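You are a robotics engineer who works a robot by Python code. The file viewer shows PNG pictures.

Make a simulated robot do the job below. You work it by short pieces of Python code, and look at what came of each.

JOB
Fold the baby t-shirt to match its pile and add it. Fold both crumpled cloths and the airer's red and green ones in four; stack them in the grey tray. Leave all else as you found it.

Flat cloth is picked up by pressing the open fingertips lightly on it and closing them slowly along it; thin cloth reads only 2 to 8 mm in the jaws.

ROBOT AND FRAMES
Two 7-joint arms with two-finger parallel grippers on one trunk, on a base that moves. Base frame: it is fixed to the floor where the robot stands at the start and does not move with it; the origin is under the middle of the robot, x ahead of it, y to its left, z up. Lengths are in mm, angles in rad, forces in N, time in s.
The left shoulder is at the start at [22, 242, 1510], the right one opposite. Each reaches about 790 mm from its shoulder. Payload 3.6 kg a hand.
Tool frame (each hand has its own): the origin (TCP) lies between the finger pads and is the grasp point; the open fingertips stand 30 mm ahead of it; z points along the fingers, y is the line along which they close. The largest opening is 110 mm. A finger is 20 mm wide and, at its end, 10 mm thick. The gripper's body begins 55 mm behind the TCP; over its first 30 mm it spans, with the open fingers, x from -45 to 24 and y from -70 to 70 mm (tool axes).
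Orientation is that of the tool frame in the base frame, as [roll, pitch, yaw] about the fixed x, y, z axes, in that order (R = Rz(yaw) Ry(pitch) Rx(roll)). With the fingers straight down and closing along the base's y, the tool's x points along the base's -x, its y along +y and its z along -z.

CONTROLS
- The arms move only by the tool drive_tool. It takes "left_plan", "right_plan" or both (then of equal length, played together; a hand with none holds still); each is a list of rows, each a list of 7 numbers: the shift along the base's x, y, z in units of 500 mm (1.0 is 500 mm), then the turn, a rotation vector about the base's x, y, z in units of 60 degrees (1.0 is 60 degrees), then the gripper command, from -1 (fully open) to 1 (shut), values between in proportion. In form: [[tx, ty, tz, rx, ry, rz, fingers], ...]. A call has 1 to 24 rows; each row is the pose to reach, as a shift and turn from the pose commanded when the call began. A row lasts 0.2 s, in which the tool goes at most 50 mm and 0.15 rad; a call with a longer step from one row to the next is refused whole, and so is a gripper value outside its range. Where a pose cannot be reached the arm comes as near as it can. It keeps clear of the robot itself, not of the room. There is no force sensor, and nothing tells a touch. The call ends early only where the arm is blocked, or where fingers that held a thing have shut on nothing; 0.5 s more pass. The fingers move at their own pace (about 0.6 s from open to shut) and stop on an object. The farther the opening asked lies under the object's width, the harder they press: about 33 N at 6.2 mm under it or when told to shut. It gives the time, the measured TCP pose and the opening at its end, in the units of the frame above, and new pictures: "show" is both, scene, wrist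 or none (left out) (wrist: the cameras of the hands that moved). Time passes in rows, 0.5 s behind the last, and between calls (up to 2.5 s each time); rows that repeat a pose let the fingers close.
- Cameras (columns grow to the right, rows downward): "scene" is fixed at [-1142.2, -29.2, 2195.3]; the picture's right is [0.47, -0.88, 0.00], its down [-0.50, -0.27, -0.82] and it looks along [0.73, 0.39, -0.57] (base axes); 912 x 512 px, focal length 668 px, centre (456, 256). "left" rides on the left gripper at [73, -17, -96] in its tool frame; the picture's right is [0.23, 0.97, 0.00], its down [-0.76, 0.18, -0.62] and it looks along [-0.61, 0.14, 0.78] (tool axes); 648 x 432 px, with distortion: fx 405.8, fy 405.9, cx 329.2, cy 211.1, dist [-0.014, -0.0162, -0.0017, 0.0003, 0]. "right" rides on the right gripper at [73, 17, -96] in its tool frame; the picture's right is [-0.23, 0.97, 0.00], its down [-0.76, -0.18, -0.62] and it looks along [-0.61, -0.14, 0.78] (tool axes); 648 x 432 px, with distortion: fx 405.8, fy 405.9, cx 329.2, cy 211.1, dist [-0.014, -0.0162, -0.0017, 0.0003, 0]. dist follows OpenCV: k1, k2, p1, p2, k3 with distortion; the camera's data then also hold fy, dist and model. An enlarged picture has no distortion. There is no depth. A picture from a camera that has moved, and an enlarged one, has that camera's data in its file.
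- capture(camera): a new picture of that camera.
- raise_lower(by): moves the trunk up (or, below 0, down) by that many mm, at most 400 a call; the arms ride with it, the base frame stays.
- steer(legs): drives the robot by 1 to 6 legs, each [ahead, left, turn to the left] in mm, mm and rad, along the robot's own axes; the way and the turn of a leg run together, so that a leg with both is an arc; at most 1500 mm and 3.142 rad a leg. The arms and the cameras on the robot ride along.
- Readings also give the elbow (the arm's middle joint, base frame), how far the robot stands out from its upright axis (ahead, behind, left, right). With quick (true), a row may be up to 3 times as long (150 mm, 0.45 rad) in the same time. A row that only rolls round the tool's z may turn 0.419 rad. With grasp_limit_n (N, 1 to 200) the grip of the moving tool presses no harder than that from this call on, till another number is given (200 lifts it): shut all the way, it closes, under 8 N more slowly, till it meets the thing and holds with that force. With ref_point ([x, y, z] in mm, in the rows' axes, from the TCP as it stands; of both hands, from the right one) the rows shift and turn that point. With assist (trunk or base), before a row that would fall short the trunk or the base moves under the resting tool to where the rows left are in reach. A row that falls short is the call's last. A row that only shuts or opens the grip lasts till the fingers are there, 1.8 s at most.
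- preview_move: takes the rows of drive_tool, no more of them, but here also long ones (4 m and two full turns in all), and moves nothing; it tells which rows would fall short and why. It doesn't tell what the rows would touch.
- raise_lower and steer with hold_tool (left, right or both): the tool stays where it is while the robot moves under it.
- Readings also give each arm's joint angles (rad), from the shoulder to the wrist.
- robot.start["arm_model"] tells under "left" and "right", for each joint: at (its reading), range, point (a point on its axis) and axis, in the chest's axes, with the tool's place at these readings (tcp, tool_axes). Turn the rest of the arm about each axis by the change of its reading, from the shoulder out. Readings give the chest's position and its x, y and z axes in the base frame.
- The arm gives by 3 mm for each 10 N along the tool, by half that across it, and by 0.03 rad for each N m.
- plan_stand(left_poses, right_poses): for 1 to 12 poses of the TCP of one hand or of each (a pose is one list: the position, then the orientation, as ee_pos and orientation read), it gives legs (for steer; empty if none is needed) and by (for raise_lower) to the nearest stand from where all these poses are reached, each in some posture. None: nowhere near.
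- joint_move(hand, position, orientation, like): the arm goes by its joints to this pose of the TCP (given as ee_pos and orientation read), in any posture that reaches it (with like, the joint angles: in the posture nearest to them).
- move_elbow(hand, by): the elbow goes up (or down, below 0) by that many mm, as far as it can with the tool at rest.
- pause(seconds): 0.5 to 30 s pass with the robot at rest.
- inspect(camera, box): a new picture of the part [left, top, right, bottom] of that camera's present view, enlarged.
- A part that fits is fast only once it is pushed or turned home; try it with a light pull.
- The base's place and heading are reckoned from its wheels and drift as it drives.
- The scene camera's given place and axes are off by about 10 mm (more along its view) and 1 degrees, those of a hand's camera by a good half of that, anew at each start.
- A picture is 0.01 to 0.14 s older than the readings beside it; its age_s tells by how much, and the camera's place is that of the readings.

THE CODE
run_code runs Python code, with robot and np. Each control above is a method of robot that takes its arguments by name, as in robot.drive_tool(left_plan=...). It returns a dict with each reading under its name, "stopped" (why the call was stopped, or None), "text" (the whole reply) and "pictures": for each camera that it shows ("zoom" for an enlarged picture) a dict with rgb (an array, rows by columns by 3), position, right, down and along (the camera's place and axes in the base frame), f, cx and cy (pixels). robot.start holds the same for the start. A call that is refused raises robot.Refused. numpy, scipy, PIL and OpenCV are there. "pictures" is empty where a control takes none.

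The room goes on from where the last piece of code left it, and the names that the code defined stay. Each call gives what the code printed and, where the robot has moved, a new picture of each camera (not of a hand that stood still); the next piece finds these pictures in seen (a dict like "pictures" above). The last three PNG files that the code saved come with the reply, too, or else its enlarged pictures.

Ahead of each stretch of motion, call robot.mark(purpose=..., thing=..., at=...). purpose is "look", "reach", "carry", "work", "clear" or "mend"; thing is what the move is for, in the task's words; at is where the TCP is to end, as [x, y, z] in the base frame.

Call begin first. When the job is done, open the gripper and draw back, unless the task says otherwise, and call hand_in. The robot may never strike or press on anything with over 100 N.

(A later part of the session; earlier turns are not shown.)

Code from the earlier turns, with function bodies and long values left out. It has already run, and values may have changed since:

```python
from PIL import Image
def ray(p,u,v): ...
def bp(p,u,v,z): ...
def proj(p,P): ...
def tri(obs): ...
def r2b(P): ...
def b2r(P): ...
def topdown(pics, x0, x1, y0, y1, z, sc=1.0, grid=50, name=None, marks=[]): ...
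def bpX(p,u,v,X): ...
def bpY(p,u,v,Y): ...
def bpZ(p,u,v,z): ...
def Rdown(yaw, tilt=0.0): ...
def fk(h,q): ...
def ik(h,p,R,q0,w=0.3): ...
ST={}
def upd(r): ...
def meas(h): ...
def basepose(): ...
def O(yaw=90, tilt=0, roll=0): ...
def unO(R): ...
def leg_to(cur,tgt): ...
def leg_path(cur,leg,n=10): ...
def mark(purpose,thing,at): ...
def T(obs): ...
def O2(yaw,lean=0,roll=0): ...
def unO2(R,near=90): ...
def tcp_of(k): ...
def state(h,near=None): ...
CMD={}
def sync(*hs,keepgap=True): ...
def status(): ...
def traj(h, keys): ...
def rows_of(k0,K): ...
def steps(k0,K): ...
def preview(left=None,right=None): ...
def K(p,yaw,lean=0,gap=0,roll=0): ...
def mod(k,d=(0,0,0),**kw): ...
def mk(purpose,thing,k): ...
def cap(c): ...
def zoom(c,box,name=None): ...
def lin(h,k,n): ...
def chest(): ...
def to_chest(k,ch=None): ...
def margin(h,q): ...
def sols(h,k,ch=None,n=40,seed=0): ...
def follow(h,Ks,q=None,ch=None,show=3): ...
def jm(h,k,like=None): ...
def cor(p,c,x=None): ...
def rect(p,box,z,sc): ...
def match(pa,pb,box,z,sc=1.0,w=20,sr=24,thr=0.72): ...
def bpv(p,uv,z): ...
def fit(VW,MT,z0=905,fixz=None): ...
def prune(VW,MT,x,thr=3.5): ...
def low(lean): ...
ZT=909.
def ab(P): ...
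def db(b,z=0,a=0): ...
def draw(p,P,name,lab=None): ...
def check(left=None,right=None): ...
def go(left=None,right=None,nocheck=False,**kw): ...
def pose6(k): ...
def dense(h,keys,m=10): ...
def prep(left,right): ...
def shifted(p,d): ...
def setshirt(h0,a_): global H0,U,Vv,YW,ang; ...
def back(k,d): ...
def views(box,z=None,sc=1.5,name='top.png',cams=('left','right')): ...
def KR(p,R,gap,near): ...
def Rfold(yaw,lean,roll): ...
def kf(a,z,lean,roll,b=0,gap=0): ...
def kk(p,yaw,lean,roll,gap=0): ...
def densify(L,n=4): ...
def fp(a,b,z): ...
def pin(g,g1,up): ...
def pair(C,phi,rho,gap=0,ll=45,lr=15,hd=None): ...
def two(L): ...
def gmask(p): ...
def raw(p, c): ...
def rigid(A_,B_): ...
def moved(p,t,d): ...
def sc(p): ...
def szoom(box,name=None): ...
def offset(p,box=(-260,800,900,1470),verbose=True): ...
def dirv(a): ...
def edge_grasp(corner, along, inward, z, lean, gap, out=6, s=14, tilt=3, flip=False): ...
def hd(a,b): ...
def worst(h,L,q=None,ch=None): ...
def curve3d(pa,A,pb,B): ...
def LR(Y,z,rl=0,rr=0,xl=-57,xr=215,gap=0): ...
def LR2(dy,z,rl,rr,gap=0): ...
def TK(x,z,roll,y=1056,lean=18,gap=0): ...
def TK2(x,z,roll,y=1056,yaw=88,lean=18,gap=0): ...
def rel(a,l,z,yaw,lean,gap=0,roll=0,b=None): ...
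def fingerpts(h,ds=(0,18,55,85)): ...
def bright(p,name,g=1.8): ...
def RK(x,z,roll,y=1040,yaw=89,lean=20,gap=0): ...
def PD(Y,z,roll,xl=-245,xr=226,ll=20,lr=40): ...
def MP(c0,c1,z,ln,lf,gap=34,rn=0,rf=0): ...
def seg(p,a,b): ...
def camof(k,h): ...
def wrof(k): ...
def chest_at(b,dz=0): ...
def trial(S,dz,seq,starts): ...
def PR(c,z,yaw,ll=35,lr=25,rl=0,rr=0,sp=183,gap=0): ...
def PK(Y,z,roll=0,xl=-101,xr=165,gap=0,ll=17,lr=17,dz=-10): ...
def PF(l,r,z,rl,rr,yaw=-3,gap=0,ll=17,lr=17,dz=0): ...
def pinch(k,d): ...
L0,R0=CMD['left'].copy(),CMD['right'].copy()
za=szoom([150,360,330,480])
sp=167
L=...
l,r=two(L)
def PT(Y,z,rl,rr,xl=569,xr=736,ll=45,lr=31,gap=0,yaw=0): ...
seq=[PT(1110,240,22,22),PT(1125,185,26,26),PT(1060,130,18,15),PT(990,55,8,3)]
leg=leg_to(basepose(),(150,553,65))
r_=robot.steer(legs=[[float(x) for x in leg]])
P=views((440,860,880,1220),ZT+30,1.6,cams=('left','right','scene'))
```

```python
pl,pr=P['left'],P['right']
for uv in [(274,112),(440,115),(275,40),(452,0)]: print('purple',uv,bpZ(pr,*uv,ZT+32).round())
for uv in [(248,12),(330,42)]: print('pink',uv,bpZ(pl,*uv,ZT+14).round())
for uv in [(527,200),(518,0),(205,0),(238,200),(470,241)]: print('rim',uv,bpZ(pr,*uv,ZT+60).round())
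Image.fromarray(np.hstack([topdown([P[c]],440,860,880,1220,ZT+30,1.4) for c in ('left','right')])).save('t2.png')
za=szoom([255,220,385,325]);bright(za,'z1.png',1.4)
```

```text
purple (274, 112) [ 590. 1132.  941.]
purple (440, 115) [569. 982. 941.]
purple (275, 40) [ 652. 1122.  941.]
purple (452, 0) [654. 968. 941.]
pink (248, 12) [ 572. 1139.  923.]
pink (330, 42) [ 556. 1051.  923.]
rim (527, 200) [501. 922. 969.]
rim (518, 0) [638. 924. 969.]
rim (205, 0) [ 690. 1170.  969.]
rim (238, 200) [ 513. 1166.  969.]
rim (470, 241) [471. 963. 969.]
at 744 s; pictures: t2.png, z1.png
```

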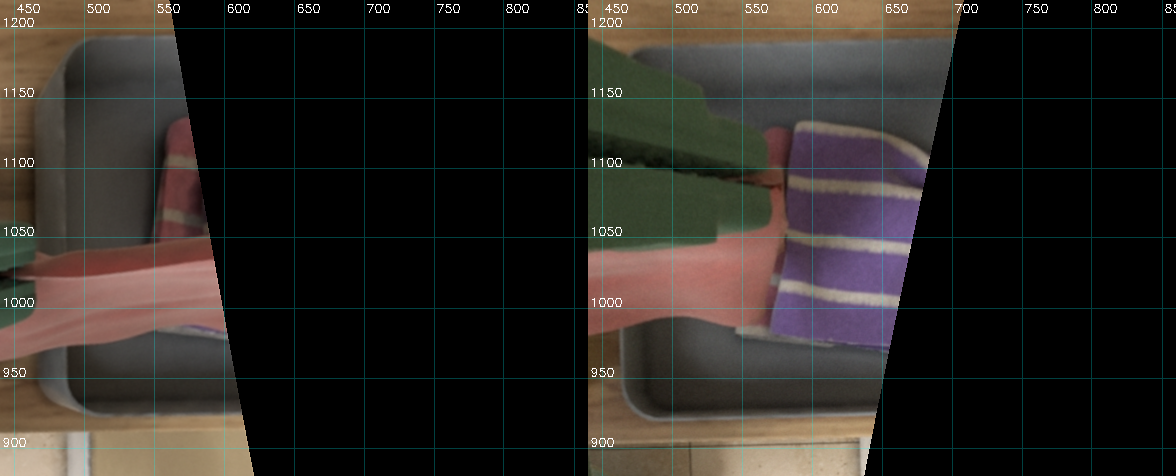

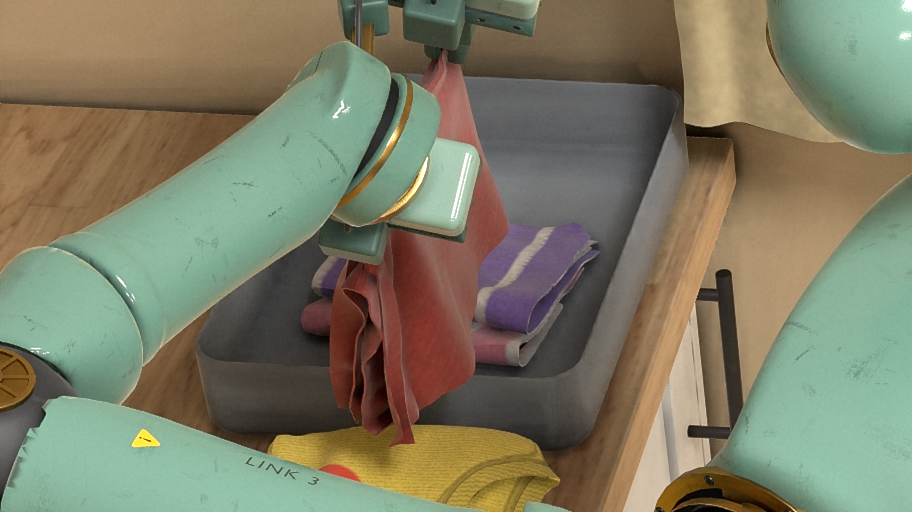

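```python
L=[(4,PT(1085,240,22,22,500,667,yaw=2)),(4,PT(1140,205,28,28)),(3,PT(1140,160,28,28)),(3,PT(1095,148,24,22))]
l,r=two(L)
print(worst('left',[CMD['left']]+[k for n,k in l]),worst('right',[CMD['right']]+[k for n,k in r]))
print(check(l,r))
```

```text
(0, np.float64(0.3), np.float64(146.0)) (0, np.float64(0.32), np.float64(611.0))
every row is in reach
at 744 s; pictures: scene
```

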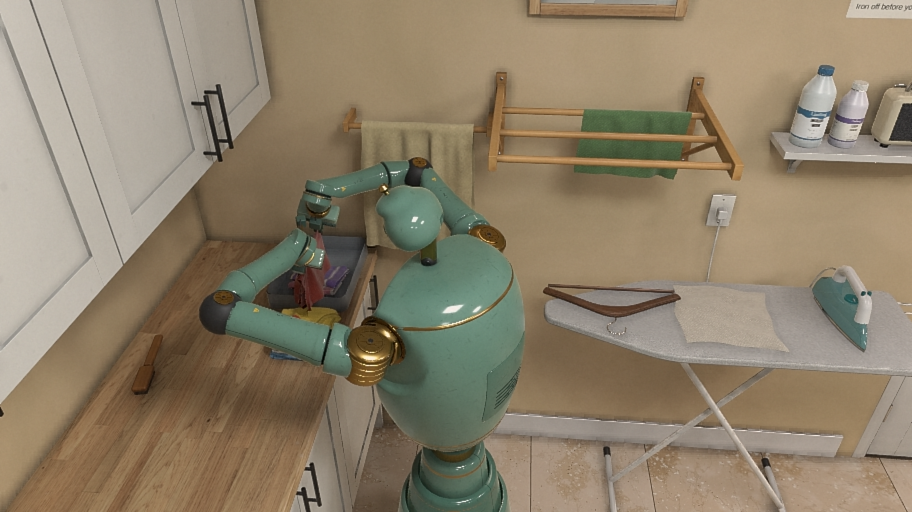

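```python
mk('carry','red cloth',PT(1004,50,8,3)[1])
go([(5,l[0][1]),(6,l[1][1])],[(5,r[0][1]),(6,r[1][1])])
za=szoom([245,215,385,325]);bright(za,'z1.png',1.4)
```

```text
t 746.4 stopped None base [151.1 553.8  64.5] chest [ 168.   588.  1236.2]
  left tip [ 569.7 1140.1 1113.4  -24.8   38.8   36.5    3.4] err [ 0.7  0.1 -0.6  0.3  0.2 -0.4] elbow [ 145.1  959.2 1251.8] q [1.74, -0.1, -1.66, 0.75, -1.86, 0.79, -0.59]
  right tip [ 736.3 1140.3 1113.1  -15.6   26.7   31.5    2.9] err [ 0.3  0.3 -0.9  0.2 -0.3 -0.3] elbow [ 549.8  771.3 1260. ] q [1.76, 0.17, -1.58, 0.46, -2.42, 1.34, 1.27]
at 747 s; pictures: scene, right, left, z1.png
```

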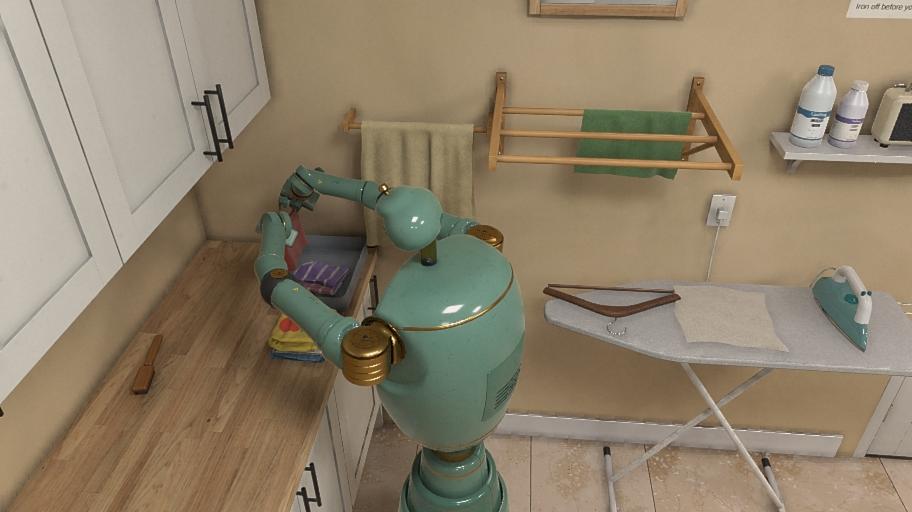

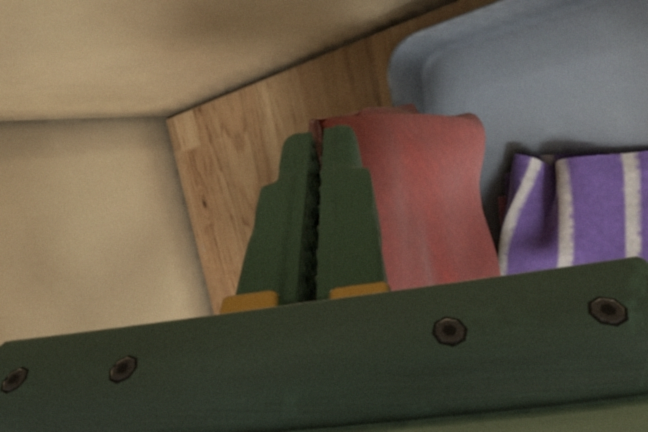

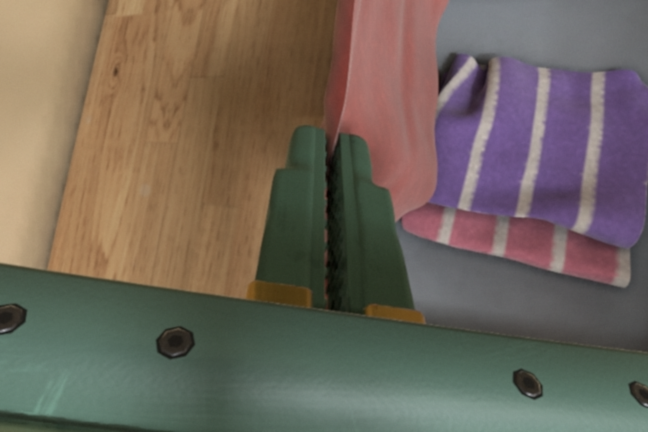

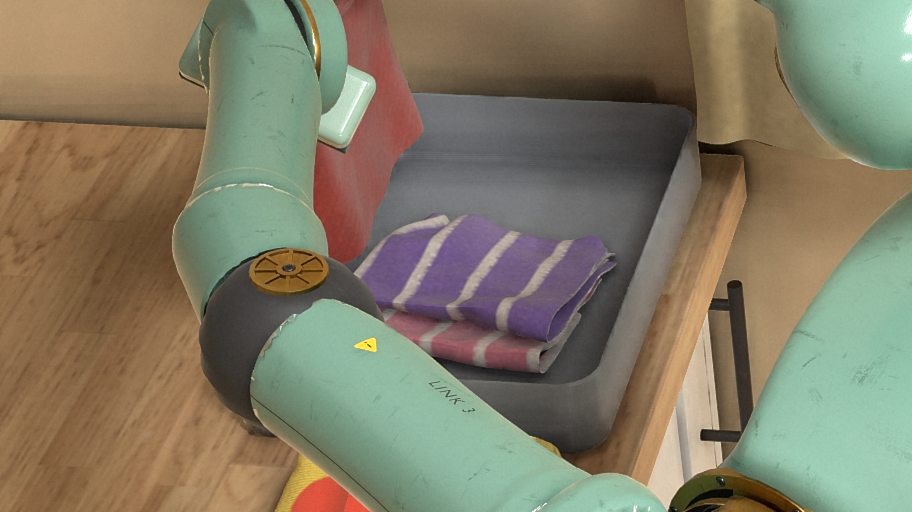

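```python
pl=cor(seen['left'],'left');pr=cor(seen['right'],'right')
print(T([(za,423,128),(pr,483,122)]))
print(T([(za,362,255),(pl,436,195)]))
for uv in [(436,195),(438,100),(445,10),(400,220)]: print('L',uv,bpZ(pl,*uv,ZT+78).round())
for uv in [(483,122),(481,200),(500,275)]: print('R',uv,bpZ(pr,*uv,ZT+78).round())
for uv in [(403,225),(625,288),(632,247),(635,70),(455,55),(437,200)]: print('stack',uv,bpZ(pl,*uv,ZT+22).round())
```

```text
(array([ 737. , 1118.2,  974.8]), [0.9, 0.9])
(array([ 588.2, 1116.2,  969.9]), [1.4, 1.4])
L (436, 195) [ 585. 1113.  987.]
L (438, 100) [ 648. 1119.  987.]
L (445, 10) [ 713. 1121.  987.]
L (400, 220) [ 567. 1134.  987.]
R (483, 122) [ 737. 1114.  987.]
R (481, 200) [ 692. 1121.  987.]
R (500, 275) [ 646. 1116.  987.]
stack (403, 225) [ 571. 1140.  931.]
stack (625, 288) [545. 991. 931.]
stack (632, 247) [573. 988. 931.]
stack (635, 70) [698. 991. 931.]
stack (455, 55) [ 712. 1116.  931.]
stack (437, 200) [ 593. 1117.  931.]
at 747 s; pictures: none, as the robot has not moved
```

```python
L=[(3,PT(1140,177,28,28)),(3,PT(1100,167,24,23)),(3,PT(1055,126,18,15))]
l,r=two(L)
go(l,r)
za=szoom([245,215,385,325]);bright(za,'z1.png',1.4)
```

```text
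t 749.9 stopped None base [151.1 553.8  64.5] chest [ 167.3  587.5 1236.5]
  left tip [ 569.3 1054.5 1034.7  -17.    42.    24.7    3.4] err [ 0.3 -0.5 -0.3  0.1 -0.3 -0. ] elbow [ 128.9  969.9 1224.1] q [1.66, -0.04, -1.73, 1.06, -2.05, 0.75, -0.15]
  right tip [ 735.9 1054.8 1035.    -8.7   29.5   17.6    2.9] err [-0.1 -0.2  0.   0.1 -0.3  0.3] elbow [ 621.7  715.6 1243.9] q [1.73, 0.46, -1.74, 1.01, -2.49, 1.55, 1.39]
at 750 s; pictures: scene, right, left, z1.png
```

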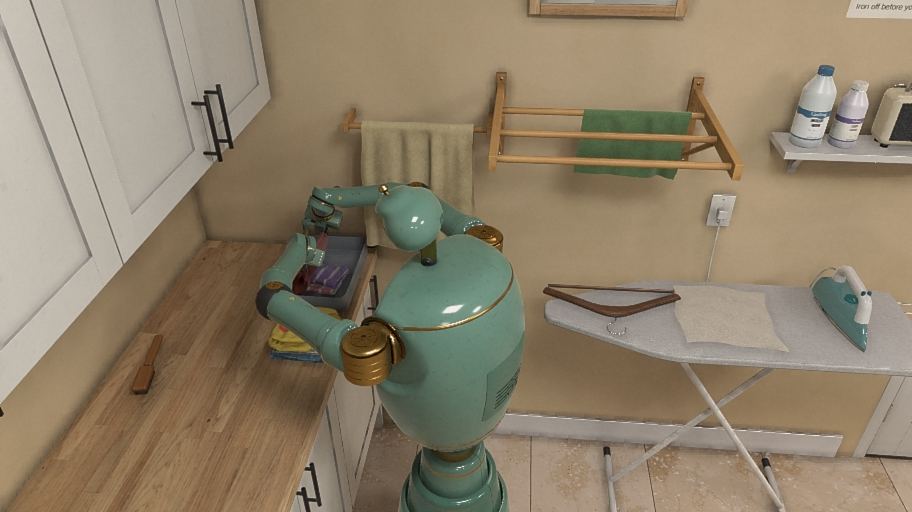

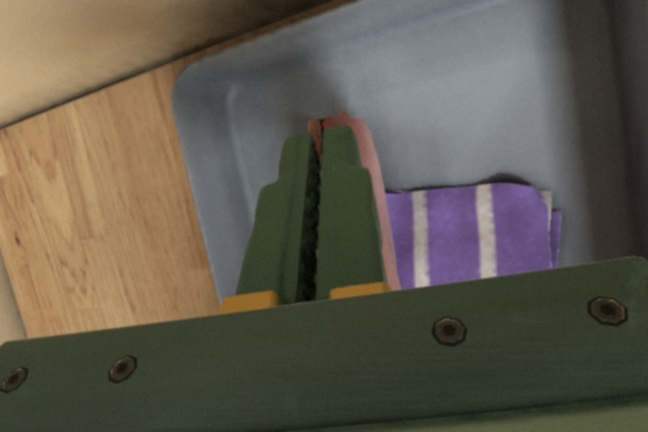

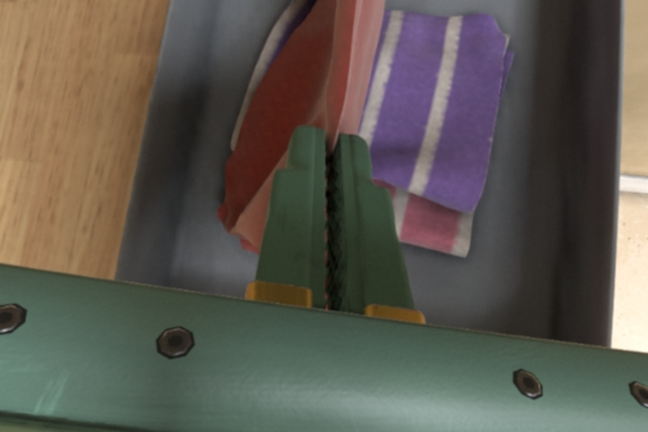

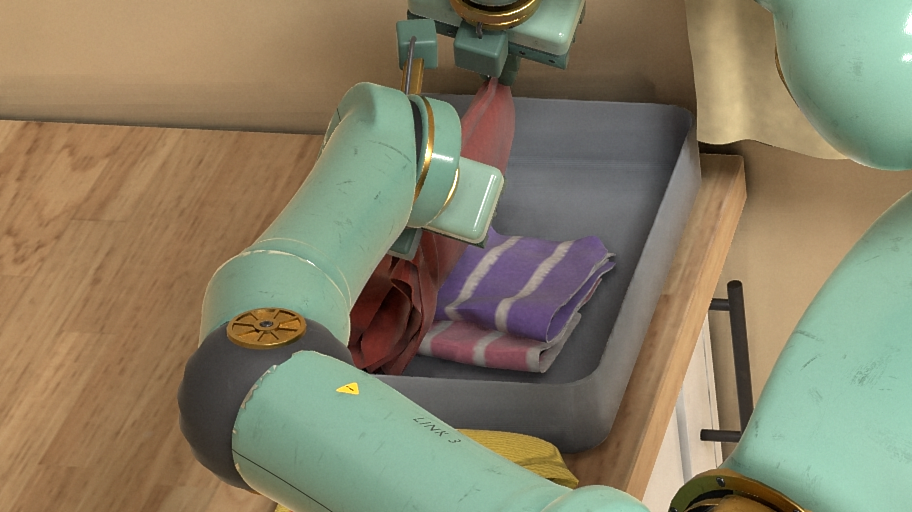

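```python
pl=cor(seen['left'],'left');pr=cor(seen['right'],'right')
for uv in [(220,212),(226,160),(250,95),(285,45),(315,5),(240,245)]: print('L',uv,[bpZ(pl,*uv,ZT+z).round() for z in (15,35)])
for uv in [(345,113),(362,122),(385,200),(398,285)]: print('R',uv,[bpZ(pr,*uv,ZT+z).round() for z in (10,35,70)])
zl=cor(zoom('left',[190,0,480,260]),'left');zr=cor(zoom('right',[250,80,480,290]),'right')
Image.fromarray(np.hstack([np.clip(zl['rgb']*1.5,0,255).astype(np.uint8),np.clip(zr['rgb']*1.4,0,255).astype(np.uint8)])).save('lr.png')
za=szoom([275,235,365,305]);bright(za,'z1.png',1.6)
```

```text
L (220, 212) [array([ 555., 1143.,  924.]), array([ 554., 1134.,  944.])]
L (226, 160) [array([ 590., 1146.,  924.]), array([ 586., 1137.,  944.])]
L (250, 95) [array([ 636., 1137.,  924.]), array([ 628., 1129.,  944.])]
L (285, 45) [array([ 674., 1119.,  924.]), array([ 662., 1112.,  944.])]
L (315, 5) [array([ 704., 1103.,  924.]), array([ 690., 1097.,  944.])]
L (240, 245) [array([ 536., 1126.,  924.]), array([ 536., 1118.,  944.])]
R (345, 113) [array([ 759., 1082.,  919.]), array([ 756., 1073.,  944.]), array([ 753., 1061.,  979.])]
R (362, 122) [array([ 751., 1072.,  919.]), array([ 750., 1064.,  944.]), array([ 747., 1054.,  979.])]
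R (385, 200) [array([ 701., 1065.,  919.]), array([ 704., 1058.,  944.]), array([ 709., 1048.,  979.])]
R (398, 285) [array([ 643., 1065.,  919.]), array([ 653., 1058.,  944.]), array([ 665., 1049.,  979.])]
at 750 s; pictures: lr.png, z1.png
```

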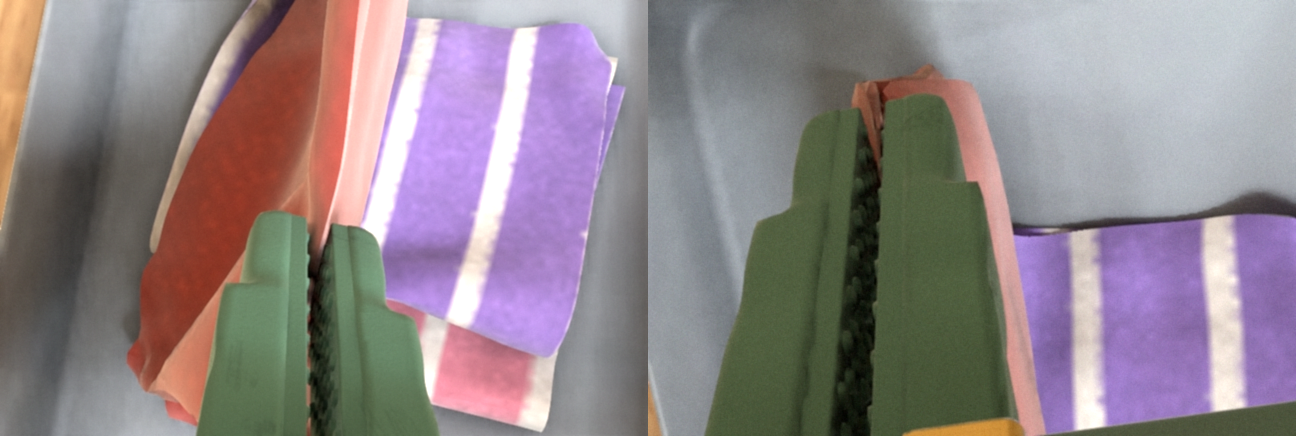

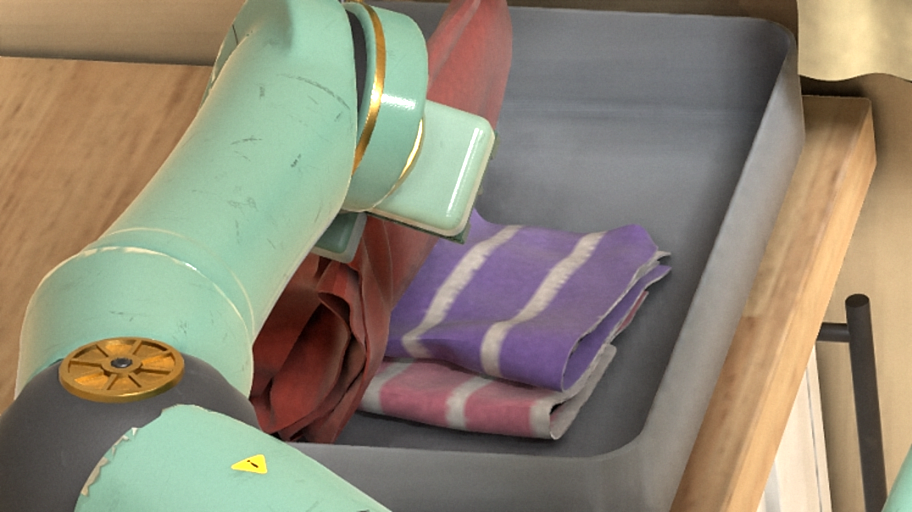

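```python
def PT2(Yl,zl,Yr,zr,rl,rr,yaw,xl=569,xr=735,ll=44,lr=31,gap=0):
    return (kk([xl,Yl,ZT+zl],yaw,ll,rl,gap),kk([xr,Yr,ZT+zr],yaw,lr,rr,gap))
L=[(3,PT2(1018,86,1008,82,12,5,-3)),(4,PT2(996,54,977,47,6,-4,-6,xl=568,xr=733))]
l,r=two(L)
print(worst('left',[CMD['left']]+[k for n,k in l]),worst('right',[CMD['right']]+[k for n,k in r]))
go(l,r)
za=szoom([275,235,385,315]);bright(za,'z1.png',1.5)
```

```text
(0, np.float64(0.34), np.float64(132.0)) (0, np.float64(0.37), np.float64(625.0))
t 751.8 stopped None base [151.1 553.8  64.5] chest [ 167.7  587.1 1236.5]
  left tip [568.8 995.3 962.9 -11.6  43.7   8.4   3.4] err [ 0.8 -0.7 -0.1  0.2 -0.   0.1] elbow [ 132.   962.2 1175. ] q [1.49, -0.06, -1.68, 1.03, -1.87, 0.72, -0.34]
  right tip [733.1 976.1 955.8  -3.5  30.6  -4.3   2.9] err [ 0.1 -0.9 -0.2  0.1 -0.3  0.3] elbow [ 617.7  719.1 1221. ] q [1.67, 0.44, -1.9, 1.0, -2.46, 1.77, 1.29]
at 752 s; pictures: scene, right, left, z1.png
```

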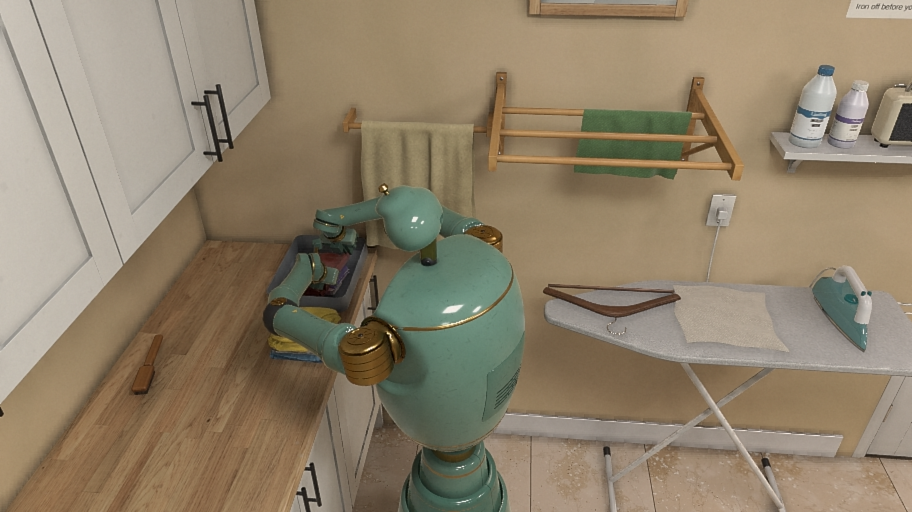

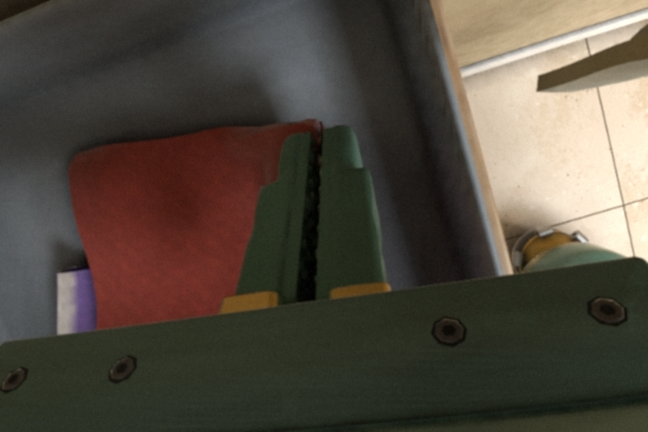

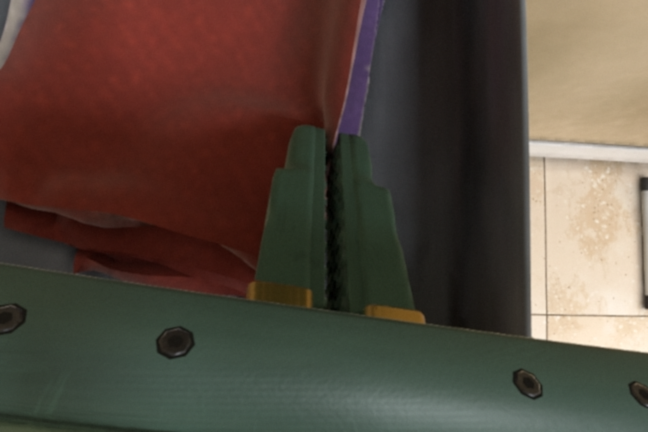

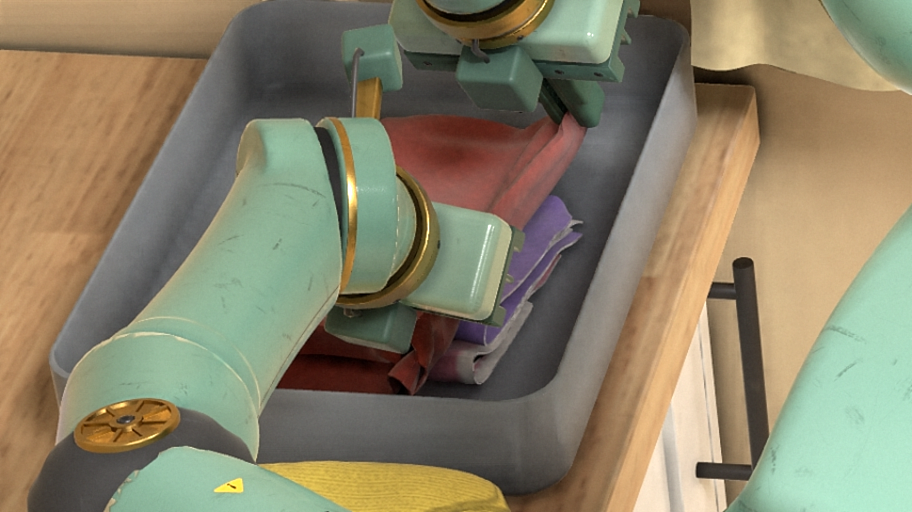

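```python
L0,R0=CMD['left'].copy(),CMD['right'].copy()
l=[(3,mod(L0,(0,-7,1),gap=22)),(2,mod(back(L0,22),(0,-12,22),gap=24)),(4,kk([490,1020,ZT+170],-8,36,8,26))]
r=[(3,mod(R0,(0,-4,1),gap=20)),(2,mod(back(R0,30),(0,-6,18),gap=22)),(4,kk([665,1010,ZT+175],15,22,0,26))]
print(check(l,r))
mk('clear','red cloth',r[-1][1])
go(l,r)
za=szoom([255,225,385,320]);bright(za,'z1.png',1.5)
```

```text
every row is in reach
t 754.4 stopped None base [151.1 553.8  64.5] chest [ 167.7  587.5 1235.8]
  left tip [ 490.3 1019.4 1079.4  -13.8   35.8    9.7   25.5] err [ 0.3 -0.6  0.4 -0.   0.2 -0.1] elbow [  68.7  999.3 1271. ] q [1.81, 0.17, -1.69, 1.36, -1.77, 1.0, -0.37]
  right tip [ 665.5 1009.8 1084.2   14.8   22.2    0.2   27. ] err [ 0.5 -0.2  0.2 -0.2  0.2  0.2] elbow [ 627.5  700.9 1294.2] q [1.91, 0.5, -1.81, 1.22, -2.31, 1.84, 0.99]
at 754 s; pictures: scene, right, left, z1.png
```

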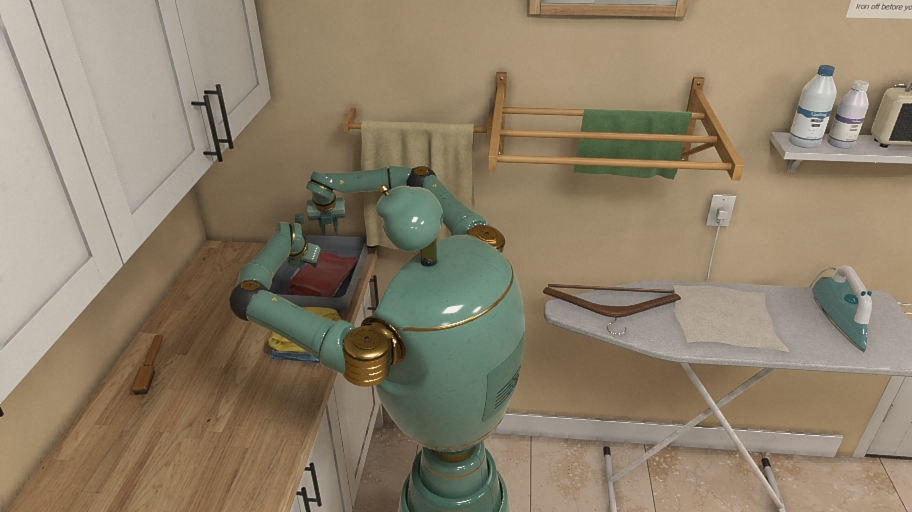

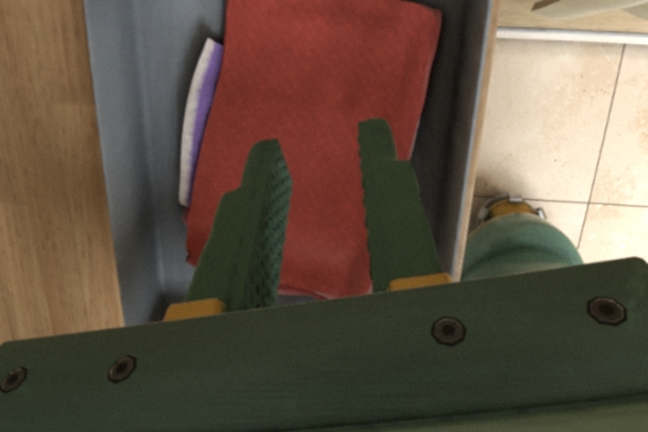

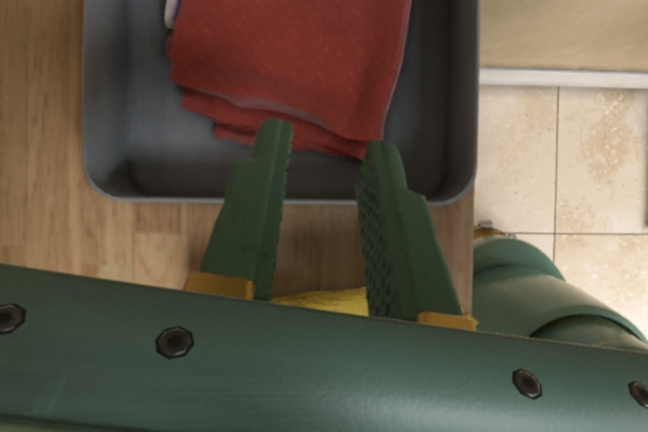

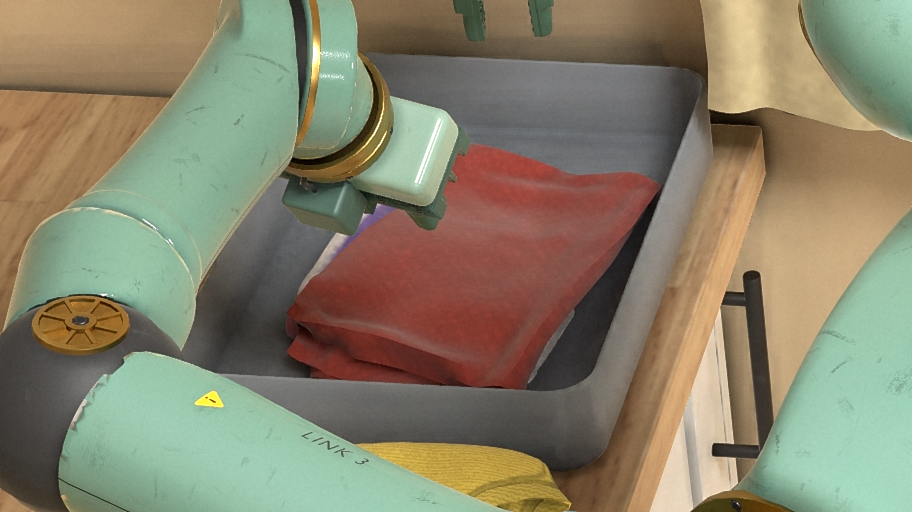

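```python
P={c:cor(seen[c],c) for c in ('left','right')}
Image.fromarray(np.hstack([topdown([P[c]],440,840,900,1200,ZT+35,1.6) for c in ('left','right')])).save('t2.png')
TL=rel(430,135,ZT+200,-90,14,30,10);TR=rel(430,-135,ZT+200,90,14,30,-10)
print(TL.round(),TR.round())
l=[(5,kk([340,1010,ZT+195],-18,24,10,30)),(6,TL)]
r=[(5,kk([560,960,ZT+200],80,14,0,30)),(6,TR)]
print(worst('left',[CMD['left']]+[k for n,k in l]),worst('right',[CMD['right']]+[k for n,k in r]))
print(check(l,r))
# the airer stand
for bx in (40,80,110):
  for dz in (250,330,400):
    ch=chest_at((bx,86,0),dz);out=[]
    for t in (10,20,30):
        o=[]
        for h,y,yaw,s in (('left',210,-90,1),('right',-40,90,-1)):
            st=kk([bx+400,y,ZT+200+dz+200],yaw,14,s*10,30)
            seqh=[st,kk([640,y,1620],yaw,8,s*t,44),kk([700,y,1485],yaw,8,s*t,44),kk([690,y,1720],yaw,8,s*(t+10),0)]
            res=follow(h,densify(seqh,4),ch=ch,show=0)[4:]
            o.append((round(max(x[1] for x in res)),float(round(min(margin(h,x[0]).min() for x in res),2))))
        out.append((t,o))
    print(bx,dz,out)
```

```text
[ 214. 1000. 1109.  -28.   14.   10.   30.] [ 458.  884. 1109.  157.   14.  -10.   30.]
(0, np.float64(0.42), np.float64(70.0)) (0, np.float64(0.42), np.float64(680.0))
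every row is in reach
40 250 [(10, [(71, 0.16), (71, 0.16)]), (20, [(40, 0.16), (40, 0.16)]), (30, [(8, 0.17), (8, 0.17)])]
40 330 [(10, [(29, 0.16), (29, 0.16)]), (20, [(0, 0.35), (0, 0.35)]), (30, [(0, 0.59), (0, 0.67)])]
40 400 [(10, [(0, 0.34), (0, 0.35)]), (20, [(0, 0.68), (0, 0.69)]), (30, [(0, 0.68), (0, 0.67)])]
80 250 [(10, [(46, 0.16), (46, 0.16)]), (20, [(15, 0.16), (15, 0.16)]), (30, [(0, 0.45), (0, 0.51)])]
80 330 [(10, [(2, 0.19), (2, 0.19)]), (20, [(0, 0.53), (0, 0.61)]), (30, [(0, 0.53), (0, 0.64)])]
80 400 [(10, [(0, 0.63), (0, 0.68)]), (20, [(0, 0.62), (0, 0.73)]), (30, [(0, 0.63), (0, 0.62)])]
110 250 [(10, [(27, 0.16), (27, 0.16)]), (20, [(0, 0.38), (0, 0.39)]), (30, [(0, 0.4), (0, 0.47)])]
110 330 [(10, [(0, 0.51), (0, 0.56)]), (20, [(0, 0.49), (0, 0.58)]), (30, [(0, 0.49), (0, 0.61)])]
110 400 [(10, [(0, 0.59), (0, 0.68)]), (20, [(0, 0.59), (0, 0.7)]), (30, [(0, 0.59), (0, 0.58)])]
at 754 s; pictures: scene, t2.png
```

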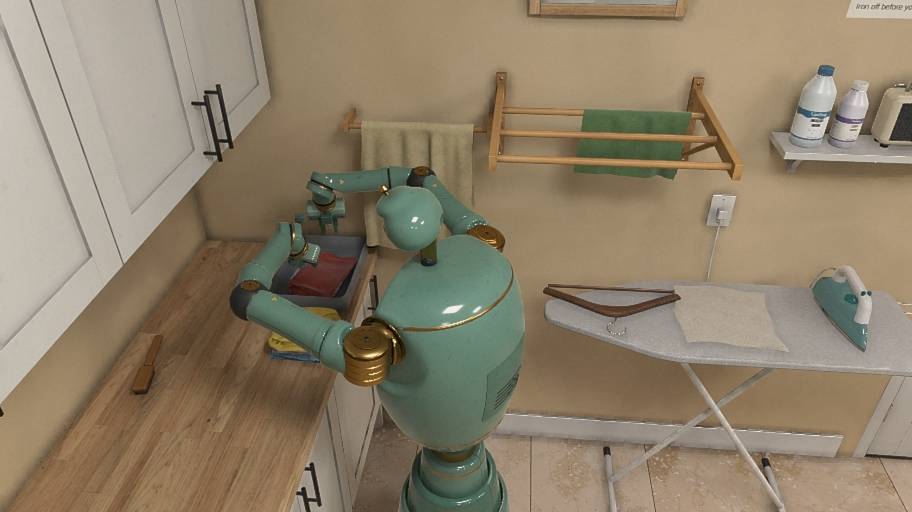

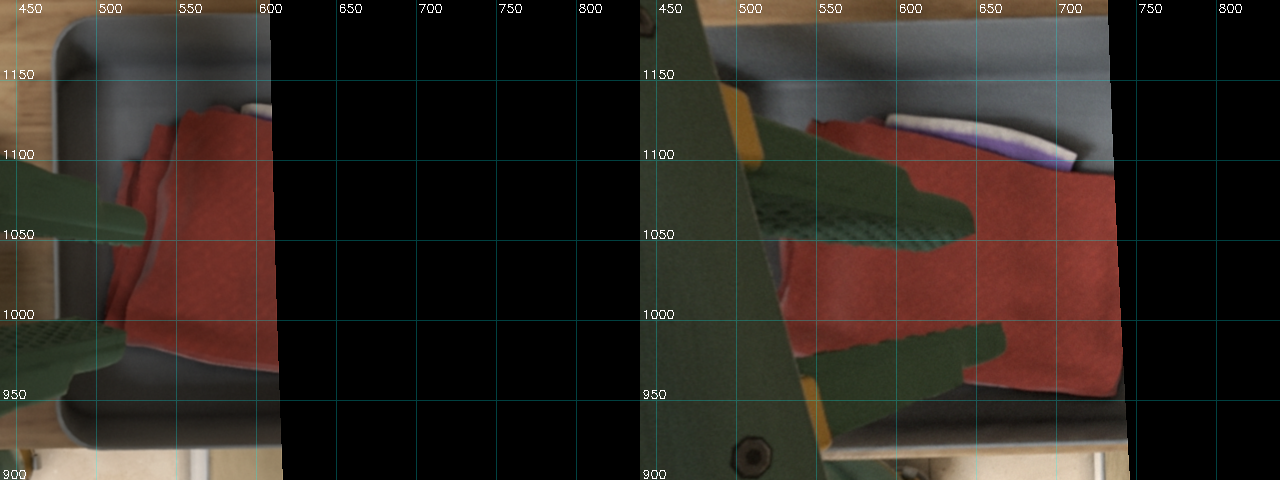

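```python
mark('reach','green cloth',[700,86,1490])
leg=leg_to(basepose(),(-170,430,40));print(leg)
r_=robot.steer(legs=[[float(x) for x in leg]]);upd(r_);sync();status()
TL=rel(440,125,1250,-90,8,44,12);TR=rel(440,-125,1250,90,8,44,-12)
hd=basepose()[2]
l=[(10,TL)];r=[(5,rel(530,-205,1170,15,12,36,0)),(6,TR)]
print(CMD, TL.round(),TR.round())
print(worst('left',[CMD['left']]+[k for n,k in l]),worst('right',[CMD['right']]+[k for n,k in r]))
print(check([(11,TL)],r))
```

```text
[-296.7365398171962, 179.4624334329907, -0.42769724199157794]
t 756.8 stopped None base [-161.3  424.9   39.8] chest [-131.5  455.  1235.7]
  left tip [ 341.6  713.9 1078.1  -38.3   35.8    9.7   25.5] err [0. 0. 0. 0. 0. 0.] elbow [ -50.9  869.8 1271. ] q [1.81, 0.17, -1.69, 1.36, -1.77, 1.0, -0.37]
  right tip [ 496.6  631.4 1083.1   -9.7   22.1    0.1   27. ] err [0. 0. 0. 0. 0. 0.] elbow [ 333.3  365.7 1294. ] q [1.91, 0.5, -1.81, 1.22, -2.31, 1.85, 0.99]
{'left': array([ 341.6,  713.9, 1078.1,  -38.3,   35.8,    9.7,   26. ]), 'right': array([ 496.6,  631.4, 1083.1,   -9.7,   22.1,    0.1,   26. ])} [  97.  802. 1250.  -52.    8.   12.   44.] [ 257.  610. 1250.  131.    8.  -12.   44.]
(0, np.float64(0.53), np.float64(-49.0)) (0, np.float64(0.55), np.float64(340.0))
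every row is in reach
at 757 s; pictures: scene, right, left
```

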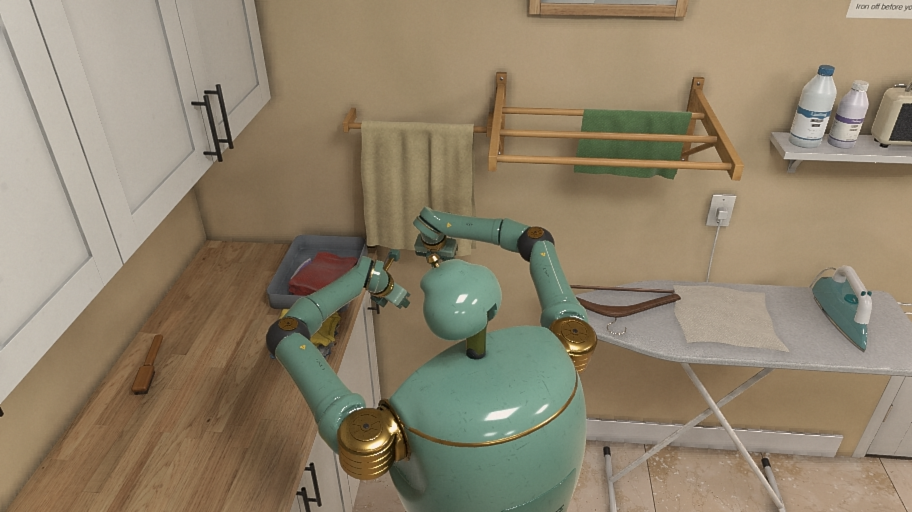

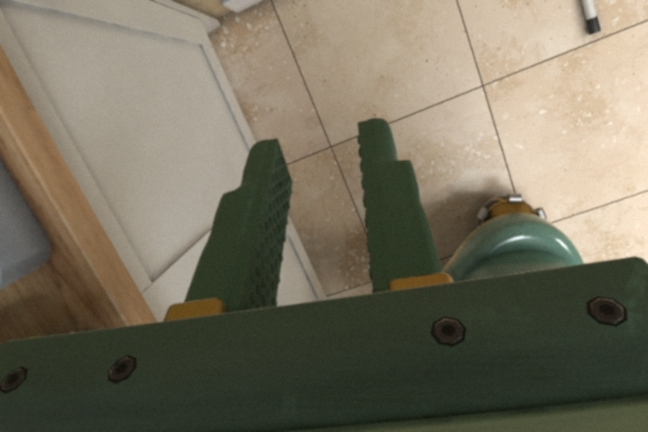

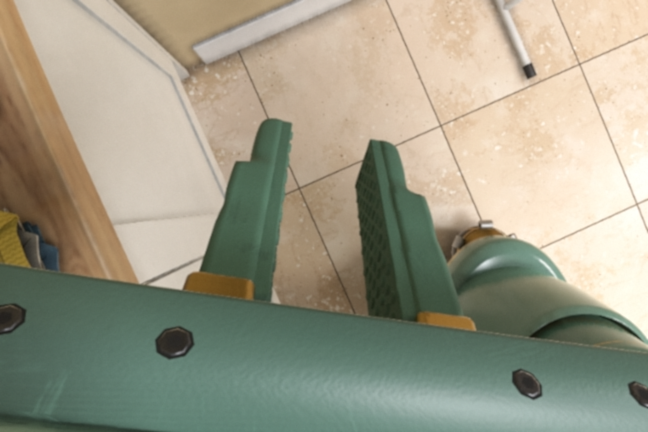

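```python
res=follow('right',densify([CMD['right']]+[k for n,k in r],5),show=0)
print([x[2][3].round().tolist() for x in res[::2]])
go([(11,TL)],r)
```

```text
[[335.0, 367.0, 1293.0], [341.0, 316.0, 1311.0], [338.0, 290.0, 1327.0], [330.0, 286.0, 1349.0], [320.0, 287.0, 1372.0], [311.0, 287.0, 1389.0]]
t 761.0 stopped None base [-161.4  424.8   39.8] chest [-132.4  454.4 1235.7]
  left tip [  96.1  801.7 1251.   -52.     8.1   12.2   44.5] err [-0.9 -0.6  1.  -0.1  0.3  0.1] elbow [-224.4  903.5 1414. ] q [2.43, 0.63, -1.76, 1.82, -1.61, 1.77, -0.97]
  right tip [ 256.   609.9 1250.9  131.4    7.7  -12.1   45. ] err [-0.9 -0.2  0.9 -0.  -0.1 -0. ] elbow [ 309.4  286.6 1390.1] q [2.32, 0.67, -1.61, 1.83, -1.75, 1.92, -1.0]
at 761 s; pictures: scene, right, left
```

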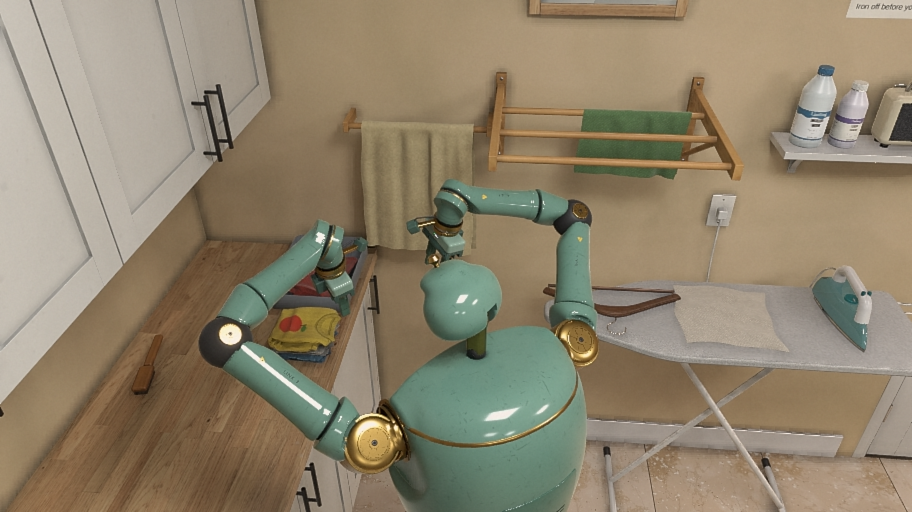

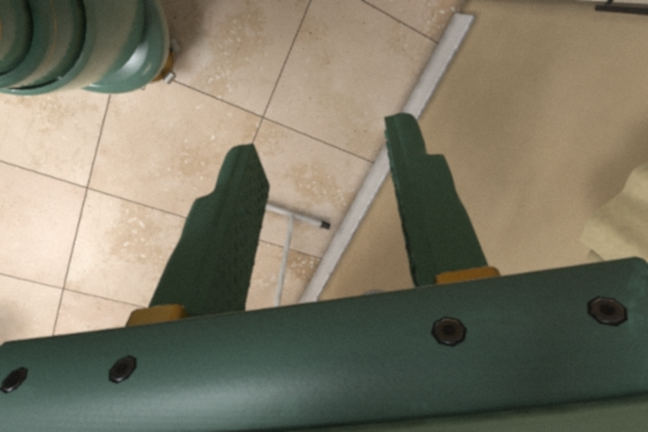

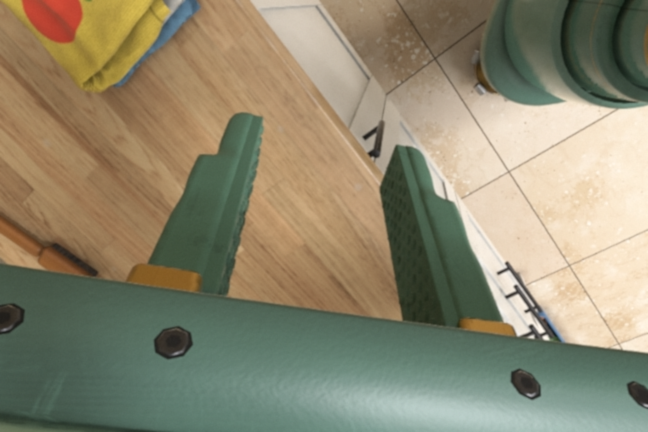

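```python
leg=leg_to(basepose(),(-205,250,15));print(leg)
r_=robot.steer(legs=[[float(x) for x in leg]]);upd(r_);sync();status()
xs=[state('right')[0],state('left')[0]];print(xs)
if max(xs)<275:
    r_=robot.raise_lower(by=390);upd(r_);sync();status();print(r_['text'][:300])
```

```text
[-120.03029133390861, -136.20126196236086, -0.43202955499016044]
t 763.4 stopped None base [-212.3  253.9   15.1] chest [-170.4  264.4 1235.6]
  left tip [ 183.4  483.4 1250.6  -76.9    7.9   12.2   44.5] err [0. 0. 0. 0. 0. 0.] elbow [ -63.4  709.9 1413.7] q [2.43, 0.63, -1.76, 1.82, -1.61, 1.77, -0.97]
  right tip [ 247.4  241.8 1250.9  106.3    7.7  -12.    45. ] err [0. 0. 0. 0. 0. 0.] elbow [ 159.5  -74.4 1390. ] q [2.32, 0.67, -1.61, 1.83, -1.75, 1.92, -1.0]
[np.float64(247.43773836724904), np.float64(183.4416452246065)]
t 768.6 stopped None base [-212.3  253.9   15.1] chest [-207.5  254.2 1625.1]
  left tip [ 183.5  482.7 1640.   -76.9    7.9   12.2   44.5] err [0. 0. 0. 0. 0. 0.] elbow [ -73.7  693.6 1787.1] q [2.21, 0.58, -1.69, 1.67, -1.73, 1.85, -1.08]
  right tip [ 246.7  241.7 1640.7  106.3    7.7  -12.    45. ] err [0. 0. 0. 0. 0. 0.] elbow [ 131.2  -66.8 1777. ] q [2.17, 0.62, -1.64, 1.69, -1.79, 1.92, -1.1]
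clock: 768.6
left_ee_pos: [-28.1, 515.5, 1669.0]
left_orientation: [-2.929, -0.138, -0.939]
left_finger_gap: 44.5
left_joint angles: [2.208, 0.585, -1.689, 1.674, -1.728, 1.854, -1.079]
left_elbow: [-339.9, 609.1, 1787.1]
right_ee_pos: [129.8, 312.1, 1669.8]
right_orientation: [2.932, -0.134, 2.259]
at 769 s; pictures: scene, right, left
```

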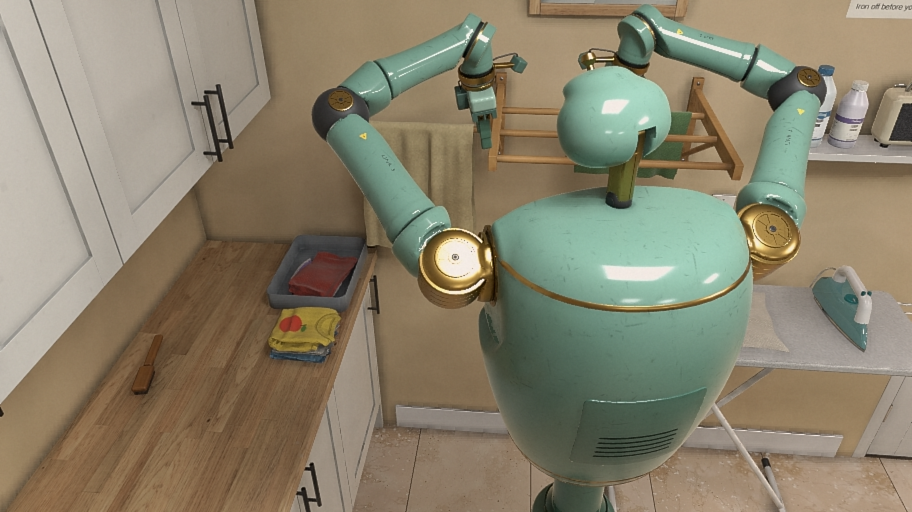

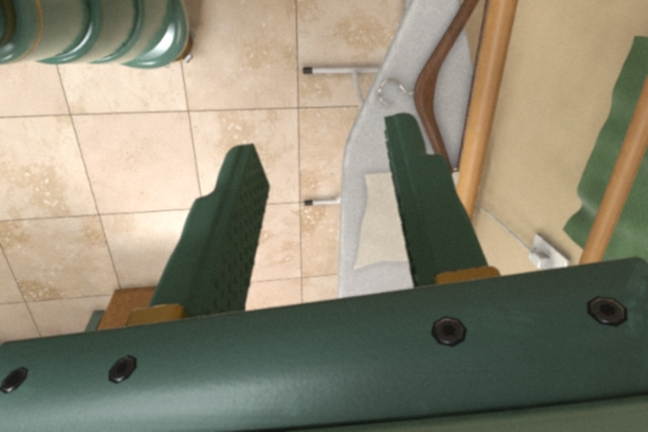

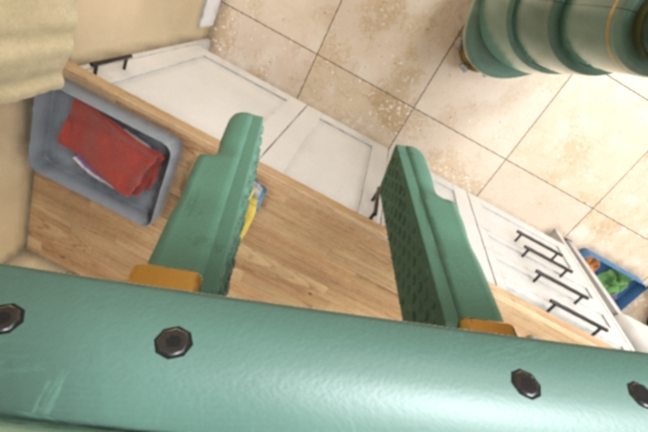

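```python
pr=cor(seen['right'],'right')
for uv in [(305,70),(305,202)]: print('foot',bpZ(pr,*uv,15).round())
for uv in [(343,160),(338,290),(410,5)]: print('board',bpZ(pr,*uv,880).round())
print('box',bpZ(pr,115,290,450).round(),bpZ(pr,115,290,750).round())
for uv in [(503,0),(470,190)]: print('rod1',bpZ(pr,*uv,1488).round())
for uv in [(647,95),(595,250)]: print('rod2',bpZ(pr,*uv,1488).round())
print(ST['stands out'])
for bx in (20,50,80):
    ch=chest_at((bx,86,0),0);out=[]
    for t in (12,20,28):
        o=[]
        for h,y,yaw,s in (('left',210,-90,1),('right',-40,90,-1)):
            st=kk([bx+440,y,1640],yaw,8,s*12,44)
            seqh=[st,kk([660,y,1600],yaw,8,s*t,44),kk([700,y,1485],yaw,8,s*t,44),kk([690,y,1720],yaw,8,s*(t+5),0)]
            res=follow(h,densify(seqh,4),ch=ch,show=0)[4:]
            o.append((round(max(x[1] for x in res)),float(round(min(margin(h,x[0]).min() for x in res),2))))
        out.append((t,o))
    print(bx,out)
```

```text
foot [431.  -1.  15.]
foot [ 440. -621.   15.]
board [425. -63. 880.]
board [ 435. -462.  880.]
board [546. 276. 880.]
box [-341. -745.  450.] [-213. -511.  750.]
rod1 [ 395.  293. 1488.]
rod1 [ 403.  148. 1488.]
rod2 [ 545.  230. 1488.]
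rod2 [ 557.   75. 1488.]
[470.0, 300.0, 460.0, 460.0]
20 [(12, [(50, 0.16), (50, 0.16)]), (20, [(24, 0.16), (24, 0.16)]), (28, [(0, 0.3), (0, 0.3)])]
50 [(12, [(28, 0.16), (28, 0.16)]), (20, [(2, 0.18), (2, 0.18)]), (28, [(0, 0.63), (0, 0.63)])]
80 [(12, [(6, 0.17), (6, 0.17)]), (20, [(0, 0.61), (0, 0.61)]), (28, [(0, 0.74), (0, 0.74)])]
at 769 s; pictures: none, as the robot has not moved
```

```python
leg=leg_to(basepose(),(68,86,0));print(leg)
r_=robot.steer(legs=[[float(x) for x in leg]]);upd(r_);sync();status();print(r_['stopped'])
```

```text
[256.65184849406535, -203.72894013935908, -0.2628289427893099]
t 772.9 stopped None base [74.  83.3  0.3] chest [  76.8   81.4 1624.9]
  left tip [ 513.2  202.3 1640.6  -91.7    7.9   12.2   44.5] err [0. 0. 0. 0. 0. 0.] elbow [ 318.1  473.1 1786.9] q [2.21, 0.59, -1.69, 1.67, -1.73, 1.85, -1.08]
  right tip [ 513.3  -47.  1641.1   91.5    7.7  -12.    45. ] err [0. 0. 0. 0. 0. 0.] elbow [ 322.2 -314.8 1777.1] q [2.17, 0.61, -1.64, 1.68, -1.79, 1.92, -1.1]
None
at 773 s; pictures: scene, right, left
```

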